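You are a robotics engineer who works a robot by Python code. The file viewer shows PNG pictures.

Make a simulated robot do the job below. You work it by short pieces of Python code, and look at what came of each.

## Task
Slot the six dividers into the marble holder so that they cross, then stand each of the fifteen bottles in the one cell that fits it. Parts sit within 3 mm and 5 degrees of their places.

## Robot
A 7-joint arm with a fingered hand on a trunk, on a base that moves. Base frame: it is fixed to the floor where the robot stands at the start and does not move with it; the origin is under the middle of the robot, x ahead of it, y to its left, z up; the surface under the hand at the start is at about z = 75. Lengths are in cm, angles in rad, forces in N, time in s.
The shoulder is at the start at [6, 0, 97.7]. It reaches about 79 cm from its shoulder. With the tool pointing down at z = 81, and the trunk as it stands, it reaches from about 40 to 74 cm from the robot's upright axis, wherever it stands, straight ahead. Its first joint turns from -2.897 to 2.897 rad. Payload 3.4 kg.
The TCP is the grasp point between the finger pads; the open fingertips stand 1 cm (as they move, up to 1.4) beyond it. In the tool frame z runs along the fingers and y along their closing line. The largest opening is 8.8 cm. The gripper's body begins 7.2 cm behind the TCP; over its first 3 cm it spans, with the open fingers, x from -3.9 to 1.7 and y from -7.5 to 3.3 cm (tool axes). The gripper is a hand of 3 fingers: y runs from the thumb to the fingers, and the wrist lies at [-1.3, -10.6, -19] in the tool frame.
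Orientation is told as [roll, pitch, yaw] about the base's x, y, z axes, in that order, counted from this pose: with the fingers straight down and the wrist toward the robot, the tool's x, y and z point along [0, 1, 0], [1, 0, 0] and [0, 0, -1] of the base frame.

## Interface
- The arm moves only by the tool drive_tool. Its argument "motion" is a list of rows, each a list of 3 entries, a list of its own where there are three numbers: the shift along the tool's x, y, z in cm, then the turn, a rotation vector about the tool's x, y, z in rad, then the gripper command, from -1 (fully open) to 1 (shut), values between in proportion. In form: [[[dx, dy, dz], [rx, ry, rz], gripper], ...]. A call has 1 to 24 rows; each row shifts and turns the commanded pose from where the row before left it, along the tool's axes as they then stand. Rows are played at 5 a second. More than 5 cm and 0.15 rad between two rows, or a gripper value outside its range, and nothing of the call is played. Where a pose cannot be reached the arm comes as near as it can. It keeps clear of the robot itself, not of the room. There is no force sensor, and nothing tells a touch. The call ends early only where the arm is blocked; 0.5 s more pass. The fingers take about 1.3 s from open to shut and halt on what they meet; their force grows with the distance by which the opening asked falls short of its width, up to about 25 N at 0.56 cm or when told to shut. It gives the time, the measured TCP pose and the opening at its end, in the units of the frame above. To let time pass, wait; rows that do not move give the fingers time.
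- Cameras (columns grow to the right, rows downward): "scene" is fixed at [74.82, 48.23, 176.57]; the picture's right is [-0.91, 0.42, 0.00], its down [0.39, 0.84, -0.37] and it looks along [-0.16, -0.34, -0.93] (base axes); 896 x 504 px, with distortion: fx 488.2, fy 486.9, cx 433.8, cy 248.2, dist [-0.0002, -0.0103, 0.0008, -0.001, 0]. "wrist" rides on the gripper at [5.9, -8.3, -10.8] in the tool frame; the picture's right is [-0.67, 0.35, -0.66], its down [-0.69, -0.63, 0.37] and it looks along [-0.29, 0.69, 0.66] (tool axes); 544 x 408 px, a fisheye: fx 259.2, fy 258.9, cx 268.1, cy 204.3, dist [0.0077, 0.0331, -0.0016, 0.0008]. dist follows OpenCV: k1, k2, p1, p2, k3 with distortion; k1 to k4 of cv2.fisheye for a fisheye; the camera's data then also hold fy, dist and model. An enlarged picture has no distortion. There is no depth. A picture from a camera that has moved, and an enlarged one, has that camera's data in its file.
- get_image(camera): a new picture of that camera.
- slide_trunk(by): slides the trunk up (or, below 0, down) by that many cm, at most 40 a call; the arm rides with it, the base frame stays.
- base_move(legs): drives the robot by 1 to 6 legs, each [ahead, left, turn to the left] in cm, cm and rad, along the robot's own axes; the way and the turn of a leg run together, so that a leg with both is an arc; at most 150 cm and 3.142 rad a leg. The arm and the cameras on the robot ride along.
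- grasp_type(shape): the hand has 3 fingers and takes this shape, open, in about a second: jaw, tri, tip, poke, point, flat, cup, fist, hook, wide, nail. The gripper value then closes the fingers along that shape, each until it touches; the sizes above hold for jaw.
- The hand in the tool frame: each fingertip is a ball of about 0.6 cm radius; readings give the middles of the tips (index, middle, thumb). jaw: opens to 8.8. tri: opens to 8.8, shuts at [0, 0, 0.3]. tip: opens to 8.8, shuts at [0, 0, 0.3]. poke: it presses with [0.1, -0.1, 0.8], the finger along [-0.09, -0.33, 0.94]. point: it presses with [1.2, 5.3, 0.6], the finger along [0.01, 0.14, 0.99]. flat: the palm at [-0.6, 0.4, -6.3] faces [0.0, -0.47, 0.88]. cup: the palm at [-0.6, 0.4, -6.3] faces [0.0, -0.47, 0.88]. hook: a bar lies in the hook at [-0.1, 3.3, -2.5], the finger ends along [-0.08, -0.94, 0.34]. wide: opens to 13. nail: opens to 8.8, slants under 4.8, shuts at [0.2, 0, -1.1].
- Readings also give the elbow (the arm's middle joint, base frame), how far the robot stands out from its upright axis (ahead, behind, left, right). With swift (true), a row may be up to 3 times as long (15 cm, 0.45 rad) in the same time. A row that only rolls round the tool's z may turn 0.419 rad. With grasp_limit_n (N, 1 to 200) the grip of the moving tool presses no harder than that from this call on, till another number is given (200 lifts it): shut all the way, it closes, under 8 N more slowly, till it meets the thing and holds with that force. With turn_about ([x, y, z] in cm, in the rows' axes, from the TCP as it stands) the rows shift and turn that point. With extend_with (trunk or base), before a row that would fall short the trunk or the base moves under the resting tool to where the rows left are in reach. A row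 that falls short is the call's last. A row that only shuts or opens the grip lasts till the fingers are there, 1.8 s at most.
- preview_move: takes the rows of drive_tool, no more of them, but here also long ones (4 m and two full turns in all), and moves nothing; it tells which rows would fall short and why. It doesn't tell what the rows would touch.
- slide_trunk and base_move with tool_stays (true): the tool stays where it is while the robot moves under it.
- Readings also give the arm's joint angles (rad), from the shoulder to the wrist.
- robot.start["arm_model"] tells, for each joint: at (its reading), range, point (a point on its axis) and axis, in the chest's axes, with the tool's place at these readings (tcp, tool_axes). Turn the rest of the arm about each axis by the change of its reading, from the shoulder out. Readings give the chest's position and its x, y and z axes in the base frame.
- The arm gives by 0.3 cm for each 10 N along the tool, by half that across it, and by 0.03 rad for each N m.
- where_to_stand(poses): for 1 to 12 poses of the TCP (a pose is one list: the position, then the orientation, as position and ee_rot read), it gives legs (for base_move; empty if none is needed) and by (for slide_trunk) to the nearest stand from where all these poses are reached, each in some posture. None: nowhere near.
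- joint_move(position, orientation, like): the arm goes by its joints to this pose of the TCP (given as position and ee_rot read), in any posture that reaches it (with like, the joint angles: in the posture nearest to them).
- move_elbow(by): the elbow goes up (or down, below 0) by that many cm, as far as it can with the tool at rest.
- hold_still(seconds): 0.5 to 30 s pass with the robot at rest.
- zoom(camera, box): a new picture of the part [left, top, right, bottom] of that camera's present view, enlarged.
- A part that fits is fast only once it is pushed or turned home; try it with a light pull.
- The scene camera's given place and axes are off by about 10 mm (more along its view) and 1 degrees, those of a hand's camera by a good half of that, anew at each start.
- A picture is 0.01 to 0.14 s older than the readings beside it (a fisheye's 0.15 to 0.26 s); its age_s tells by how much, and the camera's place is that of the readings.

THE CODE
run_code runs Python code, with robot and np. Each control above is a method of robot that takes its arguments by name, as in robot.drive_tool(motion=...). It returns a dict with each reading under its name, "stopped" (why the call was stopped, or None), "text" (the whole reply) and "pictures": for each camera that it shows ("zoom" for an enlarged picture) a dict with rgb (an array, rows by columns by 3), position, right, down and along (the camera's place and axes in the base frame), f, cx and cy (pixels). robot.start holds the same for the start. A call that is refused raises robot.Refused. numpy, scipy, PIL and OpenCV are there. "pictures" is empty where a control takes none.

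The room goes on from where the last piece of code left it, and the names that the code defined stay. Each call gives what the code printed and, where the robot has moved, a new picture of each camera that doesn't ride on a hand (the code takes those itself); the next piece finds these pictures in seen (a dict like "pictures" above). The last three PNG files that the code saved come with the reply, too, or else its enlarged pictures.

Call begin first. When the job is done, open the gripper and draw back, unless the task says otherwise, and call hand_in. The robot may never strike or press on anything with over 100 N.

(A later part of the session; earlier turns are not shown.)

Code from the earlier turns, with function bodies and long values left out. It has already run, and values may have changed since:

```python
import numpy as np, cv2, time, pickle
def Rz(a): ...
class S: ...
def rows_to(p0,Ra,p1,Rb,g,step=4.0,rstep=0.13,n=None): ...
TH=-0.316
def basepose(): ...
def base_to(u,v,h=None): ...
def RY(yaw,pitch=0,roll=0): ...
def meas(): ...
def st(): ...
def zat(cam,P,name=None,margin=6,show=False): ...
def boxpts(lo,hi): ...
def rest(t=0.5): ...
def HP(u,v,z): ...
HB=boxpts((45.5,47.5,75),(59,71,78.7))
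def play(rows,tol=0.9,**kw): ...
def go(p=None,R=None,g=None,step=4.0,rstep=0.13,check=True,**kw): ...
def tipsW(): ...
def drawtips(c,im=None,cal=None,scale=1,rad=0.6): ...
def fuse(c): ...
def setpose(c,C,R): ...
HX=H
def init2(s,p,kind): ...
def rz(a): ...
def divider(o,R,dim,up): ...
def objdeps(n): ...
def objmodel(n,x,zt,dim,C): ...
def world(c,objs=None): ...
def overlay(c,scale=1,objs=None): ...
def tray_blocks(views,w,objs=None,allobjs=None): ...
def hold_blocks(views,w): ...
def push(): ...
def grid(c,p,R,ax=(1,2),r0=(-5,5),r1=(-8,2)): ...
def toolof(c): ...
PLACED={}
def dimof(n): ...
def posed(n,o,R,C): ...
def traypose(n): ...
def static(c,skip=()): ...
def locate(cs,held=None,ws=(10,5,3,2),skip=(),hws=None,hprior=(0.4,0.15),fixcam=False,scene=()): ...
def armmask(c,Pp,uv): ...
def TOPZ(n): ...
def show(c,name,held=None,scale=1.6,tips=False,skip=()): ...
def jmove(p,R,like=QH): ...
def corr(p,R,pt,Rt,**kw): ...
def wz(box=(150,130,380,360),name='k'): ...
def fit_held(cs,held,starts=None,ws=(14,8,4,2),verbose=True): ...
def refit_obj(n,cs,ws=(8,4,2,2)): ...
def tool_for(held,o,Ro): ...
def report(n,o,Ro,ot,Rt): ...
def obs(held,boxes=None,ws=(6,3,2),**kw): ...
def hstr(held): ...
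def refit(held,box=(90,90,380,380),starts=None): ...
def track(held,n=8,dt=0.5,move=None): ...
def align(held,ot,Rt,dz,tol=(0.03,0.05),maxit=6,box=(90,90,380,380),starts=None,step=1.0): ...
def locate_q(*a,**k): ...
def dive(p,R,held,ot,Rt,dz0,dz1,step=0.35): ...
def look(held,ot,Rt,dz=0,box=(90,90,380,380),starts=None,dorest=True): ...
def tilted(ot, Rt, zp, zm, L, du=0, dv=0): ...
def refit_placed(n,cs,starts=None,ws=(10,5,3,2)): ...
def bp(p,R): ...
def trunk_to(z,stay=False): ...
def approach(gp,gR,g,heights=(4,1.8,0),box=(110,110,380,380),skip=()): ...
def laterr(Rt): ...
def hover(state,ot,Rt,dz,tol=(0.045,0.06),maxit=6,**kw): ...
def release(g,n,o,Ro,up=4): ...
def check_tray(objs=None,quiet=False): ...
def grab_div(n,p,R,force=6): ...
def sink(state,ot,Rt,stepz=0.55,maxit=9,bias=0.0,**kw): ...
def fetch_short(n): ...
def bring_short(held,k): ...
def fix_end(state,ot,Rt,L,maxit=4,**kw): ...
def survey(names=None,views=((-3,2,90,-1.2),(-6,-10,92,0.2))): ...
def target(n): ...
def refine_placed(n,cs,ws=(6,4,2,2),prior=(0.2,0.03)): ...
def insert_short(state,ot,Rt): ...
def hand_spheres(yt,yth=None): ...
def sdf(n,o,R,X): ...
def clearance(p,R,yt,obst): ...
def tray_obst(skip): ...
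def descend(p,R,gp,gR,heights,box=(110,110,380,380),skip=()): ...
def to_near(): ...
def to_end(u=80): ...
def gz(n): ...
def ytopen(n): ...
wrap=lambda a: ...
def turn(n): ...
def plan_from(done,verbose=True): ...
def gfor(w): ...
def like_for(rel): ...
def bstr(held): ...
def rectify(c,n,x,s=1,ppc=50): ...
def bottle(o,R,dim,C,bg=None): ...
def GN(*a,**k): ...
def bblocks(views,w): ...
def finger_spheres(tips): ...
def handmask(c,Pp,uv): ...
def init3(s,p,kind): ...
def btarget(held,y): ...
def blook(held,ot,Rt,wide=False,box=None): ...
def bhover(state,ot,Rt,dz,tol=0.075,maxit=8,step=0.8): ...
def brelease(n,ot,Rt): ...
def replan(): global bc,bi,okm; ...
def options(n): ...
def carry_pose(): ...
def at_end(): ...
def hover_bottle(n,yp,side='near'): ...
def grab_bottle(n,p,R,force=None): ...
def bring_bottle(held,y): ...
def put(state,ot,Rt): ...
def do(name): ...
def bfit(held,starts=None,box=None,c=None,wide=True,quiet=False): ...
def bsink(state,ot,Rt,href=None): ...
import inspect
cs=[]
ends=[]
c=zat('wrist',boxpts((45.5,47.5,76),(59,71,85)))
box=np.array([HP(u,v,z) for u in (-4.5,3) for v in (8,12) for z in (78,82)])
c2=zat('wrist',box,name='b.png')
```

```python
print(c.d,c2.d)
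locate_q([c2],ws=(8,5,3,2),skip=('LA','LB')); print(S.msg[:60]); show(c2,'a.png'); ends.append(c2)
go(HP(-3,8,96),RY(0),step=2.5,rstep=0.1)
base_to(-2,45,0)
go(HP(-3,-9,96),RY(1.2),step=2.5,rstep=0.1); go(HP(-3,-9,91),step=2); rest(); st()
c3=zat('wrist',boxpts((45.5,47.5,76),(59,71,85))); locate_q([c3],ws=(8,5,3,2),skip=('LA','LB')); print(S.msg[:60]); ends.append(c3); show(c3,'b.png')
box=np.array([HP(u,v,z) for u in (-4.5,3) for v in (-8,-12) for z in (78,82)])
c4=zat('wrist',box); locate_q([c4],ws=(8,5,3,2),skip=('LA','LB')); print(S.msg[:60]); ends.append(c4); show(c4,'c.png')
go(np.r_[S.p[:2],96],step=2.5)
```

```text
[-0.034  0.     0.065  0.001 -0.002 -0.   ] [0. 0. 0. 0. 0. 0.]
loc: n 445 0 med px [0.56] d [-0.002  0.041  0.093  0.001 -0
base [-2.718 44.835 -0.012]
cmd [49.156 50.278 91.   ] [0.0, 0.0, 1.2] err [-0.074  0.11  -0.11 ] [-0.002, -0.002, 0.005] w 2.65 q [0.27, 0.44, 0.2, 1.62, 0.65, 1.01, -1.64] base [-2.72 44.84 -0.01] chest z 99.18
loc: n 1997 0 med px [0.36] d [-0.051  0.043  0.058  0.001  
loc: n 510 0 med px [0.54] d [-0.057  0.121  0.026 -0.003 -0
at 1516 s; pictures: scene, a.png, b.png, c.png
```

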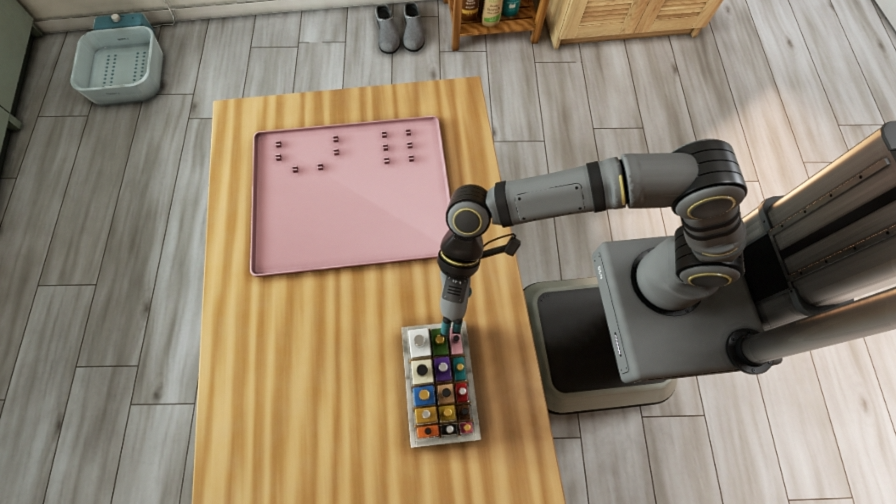

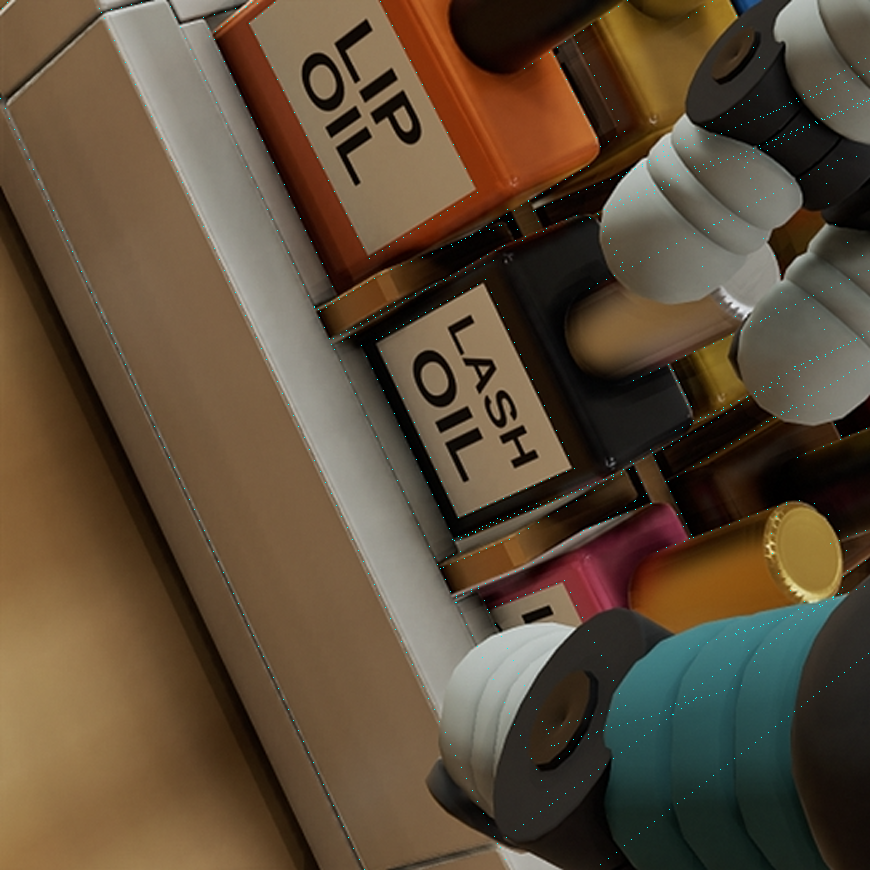

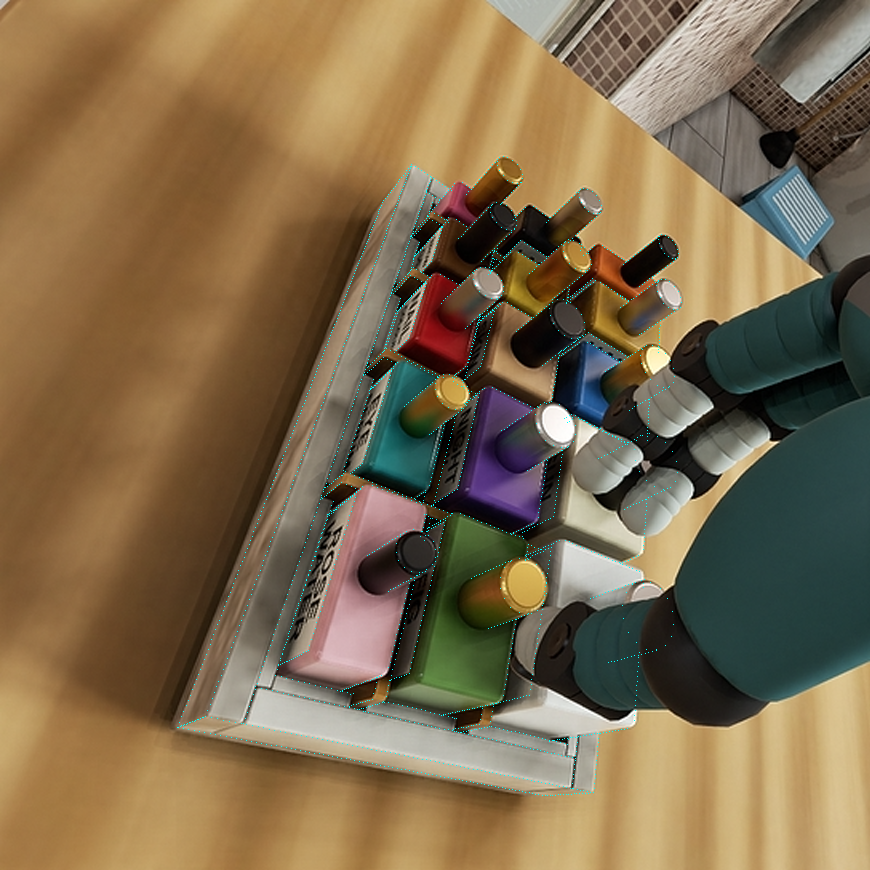

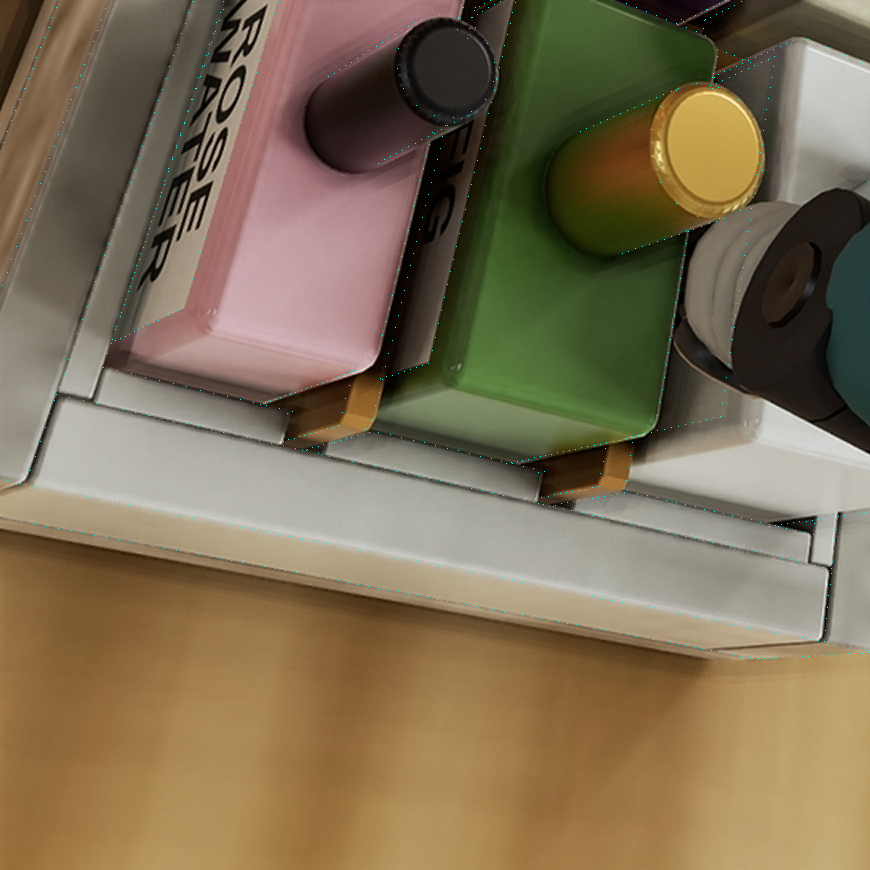

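```python
from PIL import Image, ImageDraw
tiles=[]
for cc,sgn in ((c2,1),(c4,-1)):
    for n in ('LA','LB'):
        PLACED[n]=target(n); o,Ro=PLACED[n]
        e,b=posed(n,o,Ro,cc.pose()[0])
        E=np.array([np.array(x[:2],float) for x in e]) if not isinstance(e,np.ndarray) else e
        Pts=E.reshape(-1,3); top=Pts[:,2].max(); L=np.abs((Pts-o)@Ro[:,0]).max(); T=np.abs((Pts-o)@Ro[:,1]).max()
        u=HX[12] if n=='LA' else HX[13]
        cor=np.array([HP(u+s*T,sgn*L,top) for s in (-1,1)])
        q=cc.proj(cor); q3=cc.proj(cor+[0,0,0.3]); m=q.mean(0); print(n,sgn,'top',round(top,2),'L',round(L,2),'T',round(T,2),q.round(1).tolist())
        h=60; k=4; x0,y0=int(m[0]-h),int(m[1]-h)
        im=Image.fromarray(cc.rgb).crop((x0,y0,x0+2*h,y0+2*h)).resize((2*h*k,2*h*k),Image.BICUBIC)
        im=Image.fromarray((255*(np.asarray(im)/255.)**0.7).astype('uint8')); d=ImageDraw.Draw(im)
        for qq,col in ((q,'cyan'),(q3,'red')):
            for a in qq:
                x,y=(a[0]-x0+.5)*k,(a[1]-y0+.5)*k; d.ellipse((x-3,y-3,x+3,y+3),fill=col)
        tiles.append(np.asarray(im))
Image.fromarray(np.vstack([np.hstack(tiles[:2]),np.hstack(tiles[2:])])).save('a.png')
for n in ('LA','LB','S1','S2','S3','S4'): PLACED[n]=target(n); refine_placed(n,ends+cs,ws=(4,3,2,2),prior=(0.3,0.02))
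```

```text
LA 1 top 80.59 L 10.4 T 0.2 [[326.7, 354.9], [317.9, 336.7]]
LB 1 top 80.59 L 10.4 T 0.2 [[246.3, 188.7], [237.7, 170.8]]
LA -1 top 80.59 L 10.4 T 0.2 [[211.2, 265.5], [230.3, 270.0]]
LB -1 top 80.59 L 10.4 T 0.2 [[373.7, 303.6], [389.8, 307.4]]
LA [(95, 0.38), (95, 0.36), (146, 0.55), (56, 0.31), (277, 0.48), (203, 0.55), (166, 0.46)]  end+ [0.007 0.032 0.025] end- [ 0.016  0.032 -0.018] top [0.024 0.041 0.003] rot [-0.002, 0.003, -0.0004]
LB [(69, 0.39), (68, 0.54), (38, 0.34), (35, 0.33), (191, 0.33), (82, 0.59), (44, 0.47)]  end+ [-0.077 -0.021  0.129] end- [ 0.004 -0.021 -0.053] top [-0.009  0.017  0.037] rot [-0.0087, 0.0063, -0.0039]
S1 [(48, 0.26), (69, 0.21), (244, 0.36), (101, 0.36)]  end+ [-0.07   0.03  -0.033] end- [-0.07   0.047  0.044] top [-0.04   0.044  0.006] rot [-0.0012, 0.0069, -0.0015]
S2 [(9, 0.34), (3, 0.35), (39, 0.34), (105, 0.48), (112, 0.37), (49, 0.35)]  end+ [-0.082  0.007 -0.148] end- [-0.08  -0.024  0.065] top [ 0.002  0.003 -0.042] rot [-0.0024, 0.0192, 0.0029]
S3 [(49, 0.31), (44, 0.33), (46, 0.39), (114, 0.38), (89, 0.49), (52, 0.54)]  end+ [-0.035 -0.009  0.026] end- [-0.035  0.081  0.041] top [-0.03   0.008  0.033] rot [0.0064, 0.0012, -0.0081]
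S4 [(66, 0.35), (6, 1.12), (66, 0.19), (140, 0.36), (136, 0.26)]  end+ [-0.012 -0.015  0.034] end- [-0.012 -0.051  0.022] top [-0.017  0.002  0.028] rot [-0.0082, -0.001, 0.0032]
at 1516 s; pictures: a.png
```

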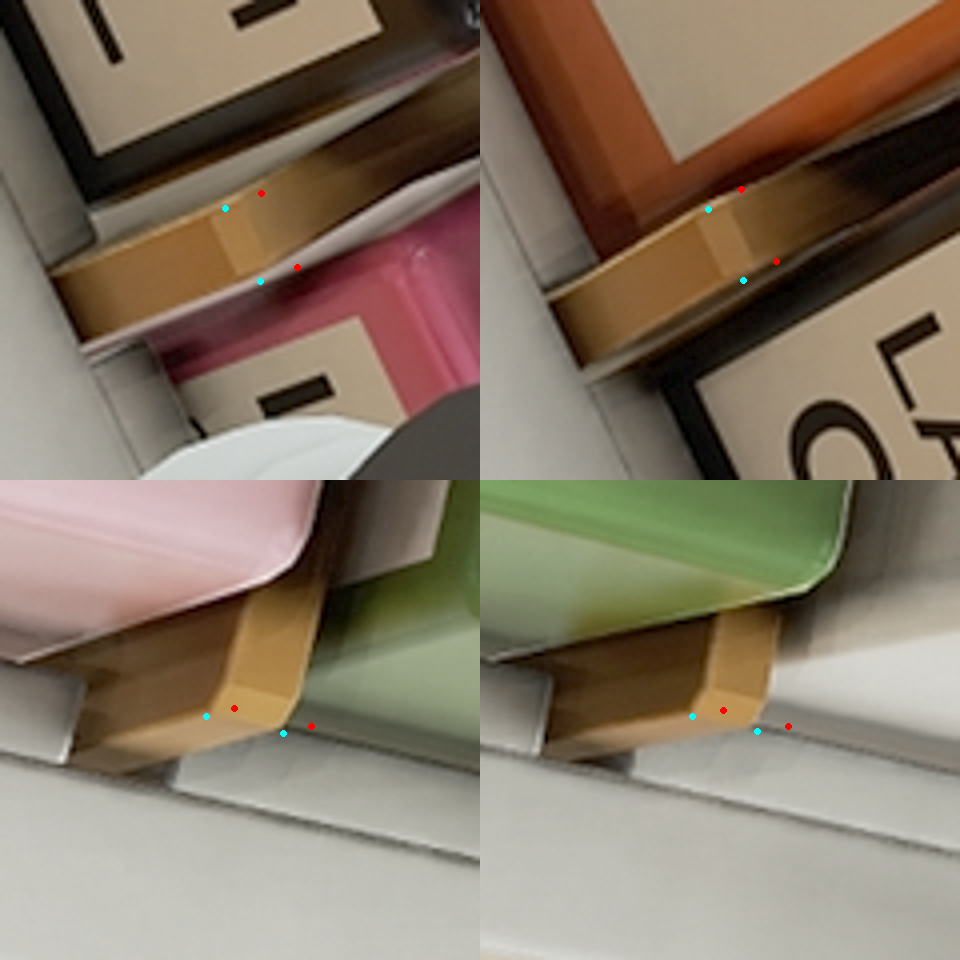

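```python
go(np.r_[S.p[:2],100],step=2.5)
go(np.array([46,45,102.]),RY(0),step=2.5,rstep=0.1)
go(g=-1.0); rest()
base_to(-20,30,0); st()
robot.hold_still(seconds=3)
c=zat('scene',HB); Image.fromarray(c.rgb).resize((c.rgb.shape[1]*3//2,c.rgb.shape[0]*3//2),Image.BICUBIC).save('a.png')
print(S.last['grip_width'])
```

```text
Traceback (most recent call last):
  File "code108", line 1, in <module>
    go(np.r_[S.p[:2],100],step=2.5)
    ~~^^^^^^^^^^^^^^^^^^^^^^^^^^^^^
  File "code14", line 10, in go
    return play(rows,**kw)
  File "code12", line 7, in play
    note_(r); p,R=meas()
                  ~~~~^^
TypeError: 'numpy.float64' object is not callable
at 1517 s; pictures: scene
```

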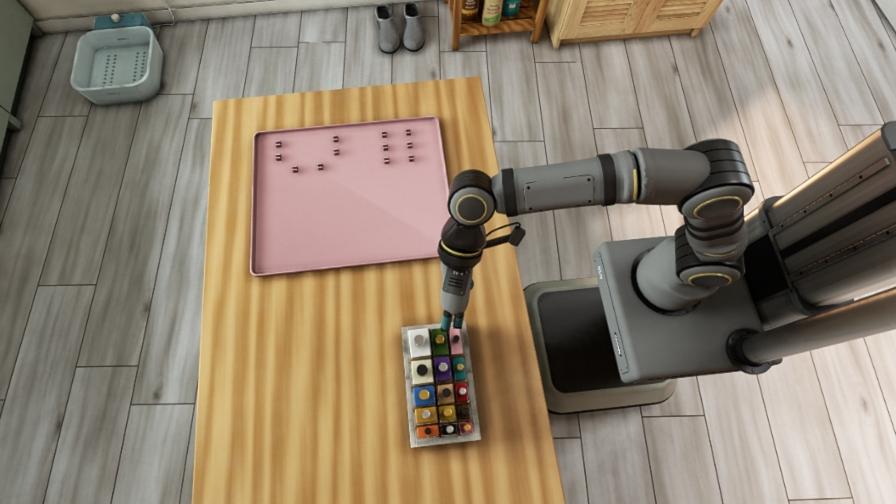

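```python
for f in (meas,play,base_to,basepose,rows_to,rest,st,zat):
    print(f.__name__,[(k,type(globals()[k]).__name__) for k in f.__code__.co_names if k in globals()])
print(S.last['text'][:900]); print(TH)
```

```text
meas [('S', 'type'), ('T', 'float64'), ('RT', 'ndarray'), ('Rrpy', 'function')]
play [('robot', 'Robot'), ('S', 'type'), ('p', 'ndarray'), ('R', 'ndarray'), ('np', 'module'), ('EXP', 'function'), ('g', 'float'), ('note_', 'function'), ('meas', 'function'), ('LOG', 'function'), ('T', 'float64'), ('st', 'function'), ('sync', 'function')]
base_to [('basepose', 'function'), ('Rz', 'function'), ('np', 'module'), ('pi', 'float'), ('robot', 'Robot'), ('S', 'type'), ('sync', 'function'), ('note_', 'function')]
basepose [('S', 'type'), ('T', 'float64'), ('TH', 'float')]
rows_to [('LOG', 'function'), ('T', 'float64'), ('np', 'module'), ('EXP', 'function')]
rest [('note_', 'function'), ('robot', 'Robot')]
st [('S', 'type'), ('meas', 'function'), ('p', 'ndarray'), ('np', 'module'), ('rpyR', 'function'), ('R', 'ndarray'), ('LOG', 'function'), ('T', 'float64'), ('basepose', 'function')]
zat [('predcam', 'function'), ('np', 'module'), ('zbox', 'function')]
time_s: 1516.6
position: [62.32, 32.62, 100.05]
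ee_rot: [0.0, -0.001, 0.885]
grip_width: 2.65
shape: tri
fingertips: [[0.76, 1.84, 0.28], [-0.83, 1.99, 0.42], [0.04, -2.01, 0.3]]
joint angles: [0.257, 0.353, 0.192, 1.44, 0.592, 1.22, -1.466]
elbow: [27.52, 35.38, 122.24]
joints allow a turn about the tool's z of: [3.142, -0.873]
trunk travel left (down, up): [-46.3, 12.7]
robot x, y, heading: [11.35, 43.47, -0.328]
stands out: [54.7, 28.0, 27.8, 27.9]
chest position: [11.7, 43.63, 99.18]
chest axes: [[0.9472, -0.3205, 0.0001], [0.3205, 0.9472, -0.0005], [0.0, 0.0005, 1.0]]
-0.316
at 1517 s; pictures: none, as the robot has not moved
```

```python
def T(p): return Rz(-TH)@np.array(p,float)
print(meas()[0],S.p,basepose()); st()
assert np.linalg.norm(meas()[0]-np.array([49.156,50.278,100]))<0.4
assert abs(basepose()[0]+2.72)<0.3 and abs(basepose()[1]-44.84)<0.3
assert np.linalg.norm(meas()[0]-S.p)<0.4
go(np.array([46,45,102.]),RY(0),step=2.5,rstep=0.1)
go(g=-1.0); rest()
base_to(-14,30,0); st()
robot.hold_still(seconds=3)
cfin=zat('scene',HB); Image.fromarray(cfin.rgb).resize((cfin.rgb.shape[1]*3//2,cfin.rgb.shape[0]*3//2),Image.BICUBIC).save('a.png')
print(S.last['grip_width'])
```

```text
[ 49.097  50.372 100.05 ] [ 49.156  50.278 100.   ] (np.float64(-2.7210292935631912), np.float64(44.84483693340373), -0.01200000000000001)
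cmd [ 49.156  50.278 100.   ] [0.0, 0.0, 1.2] err [-0.059  0.094  0.05 ] [0.001, -0.0, 0.001] w 2.65 q [0.26, 0.35, 0.19, 1.44, 0.59, 1.22, -1.47] base [-2.72 44.84 -0.01] chest z 99.18
base [-14.085  29.693  -0.001]
cmd [ 34.614  30.602 101.89 ] [-0.005, -0.004, 0.02] err [0. 0. 0.] [0.0, 0.0, 0.0] w 8.2 q [0.22, -0.1, 0.18, 1.92, 0.07, 0.68, -0.09] base [-14.09  29.69  -0.  ] chest z 98.96
8.2
at 1530 s; pictures: scene, a.png
```

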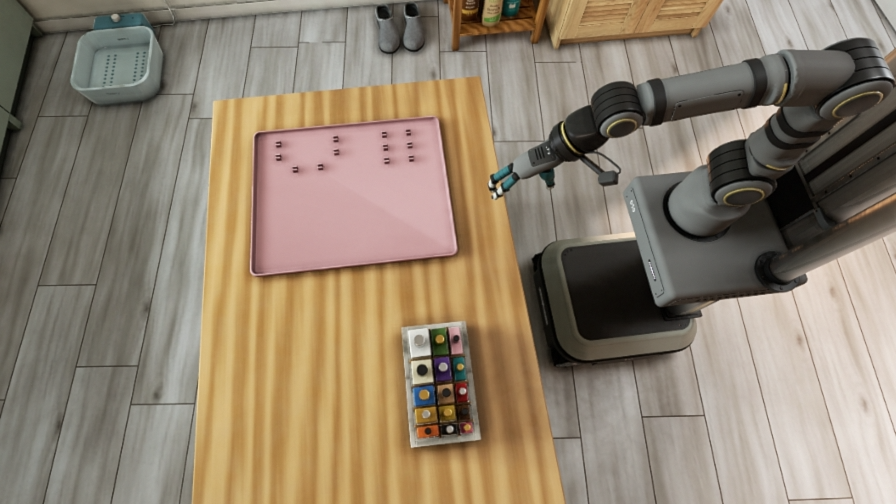

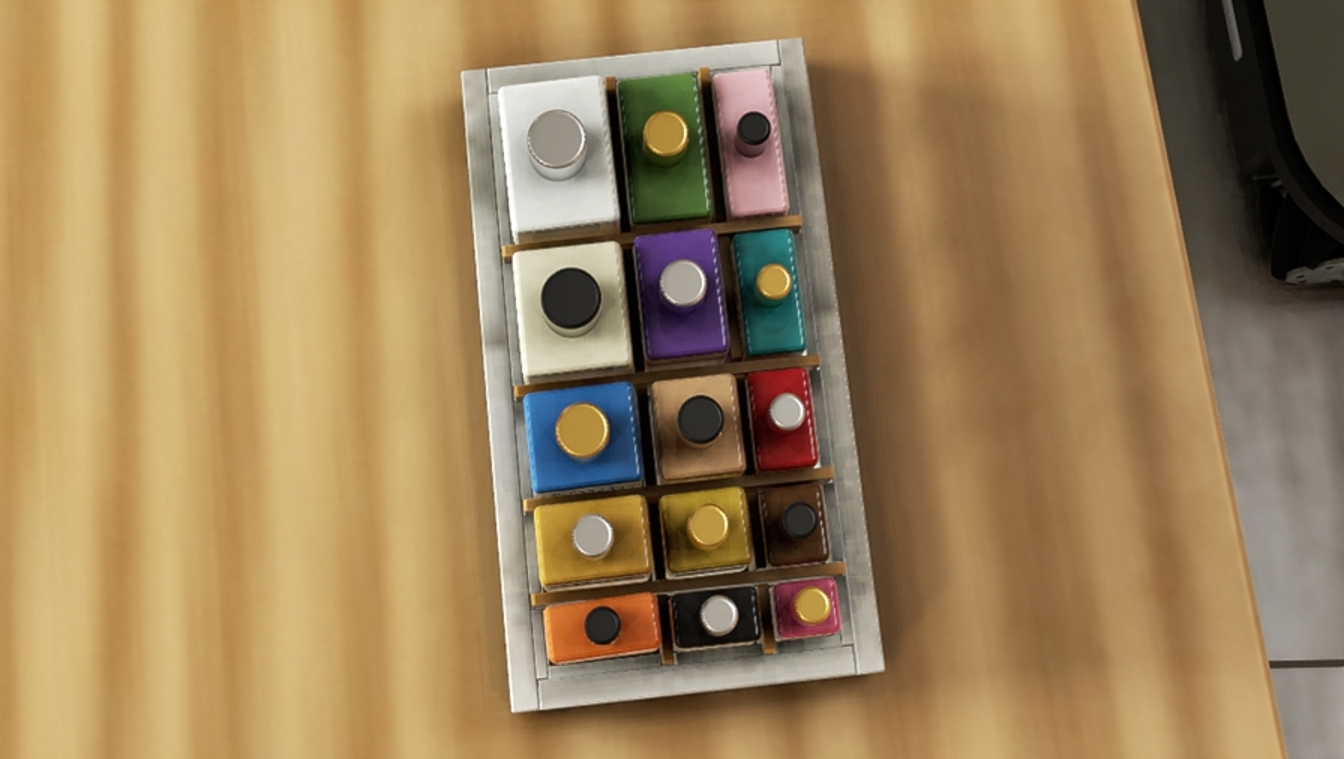

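Request:
hand_in()

```text
Handed in.
```

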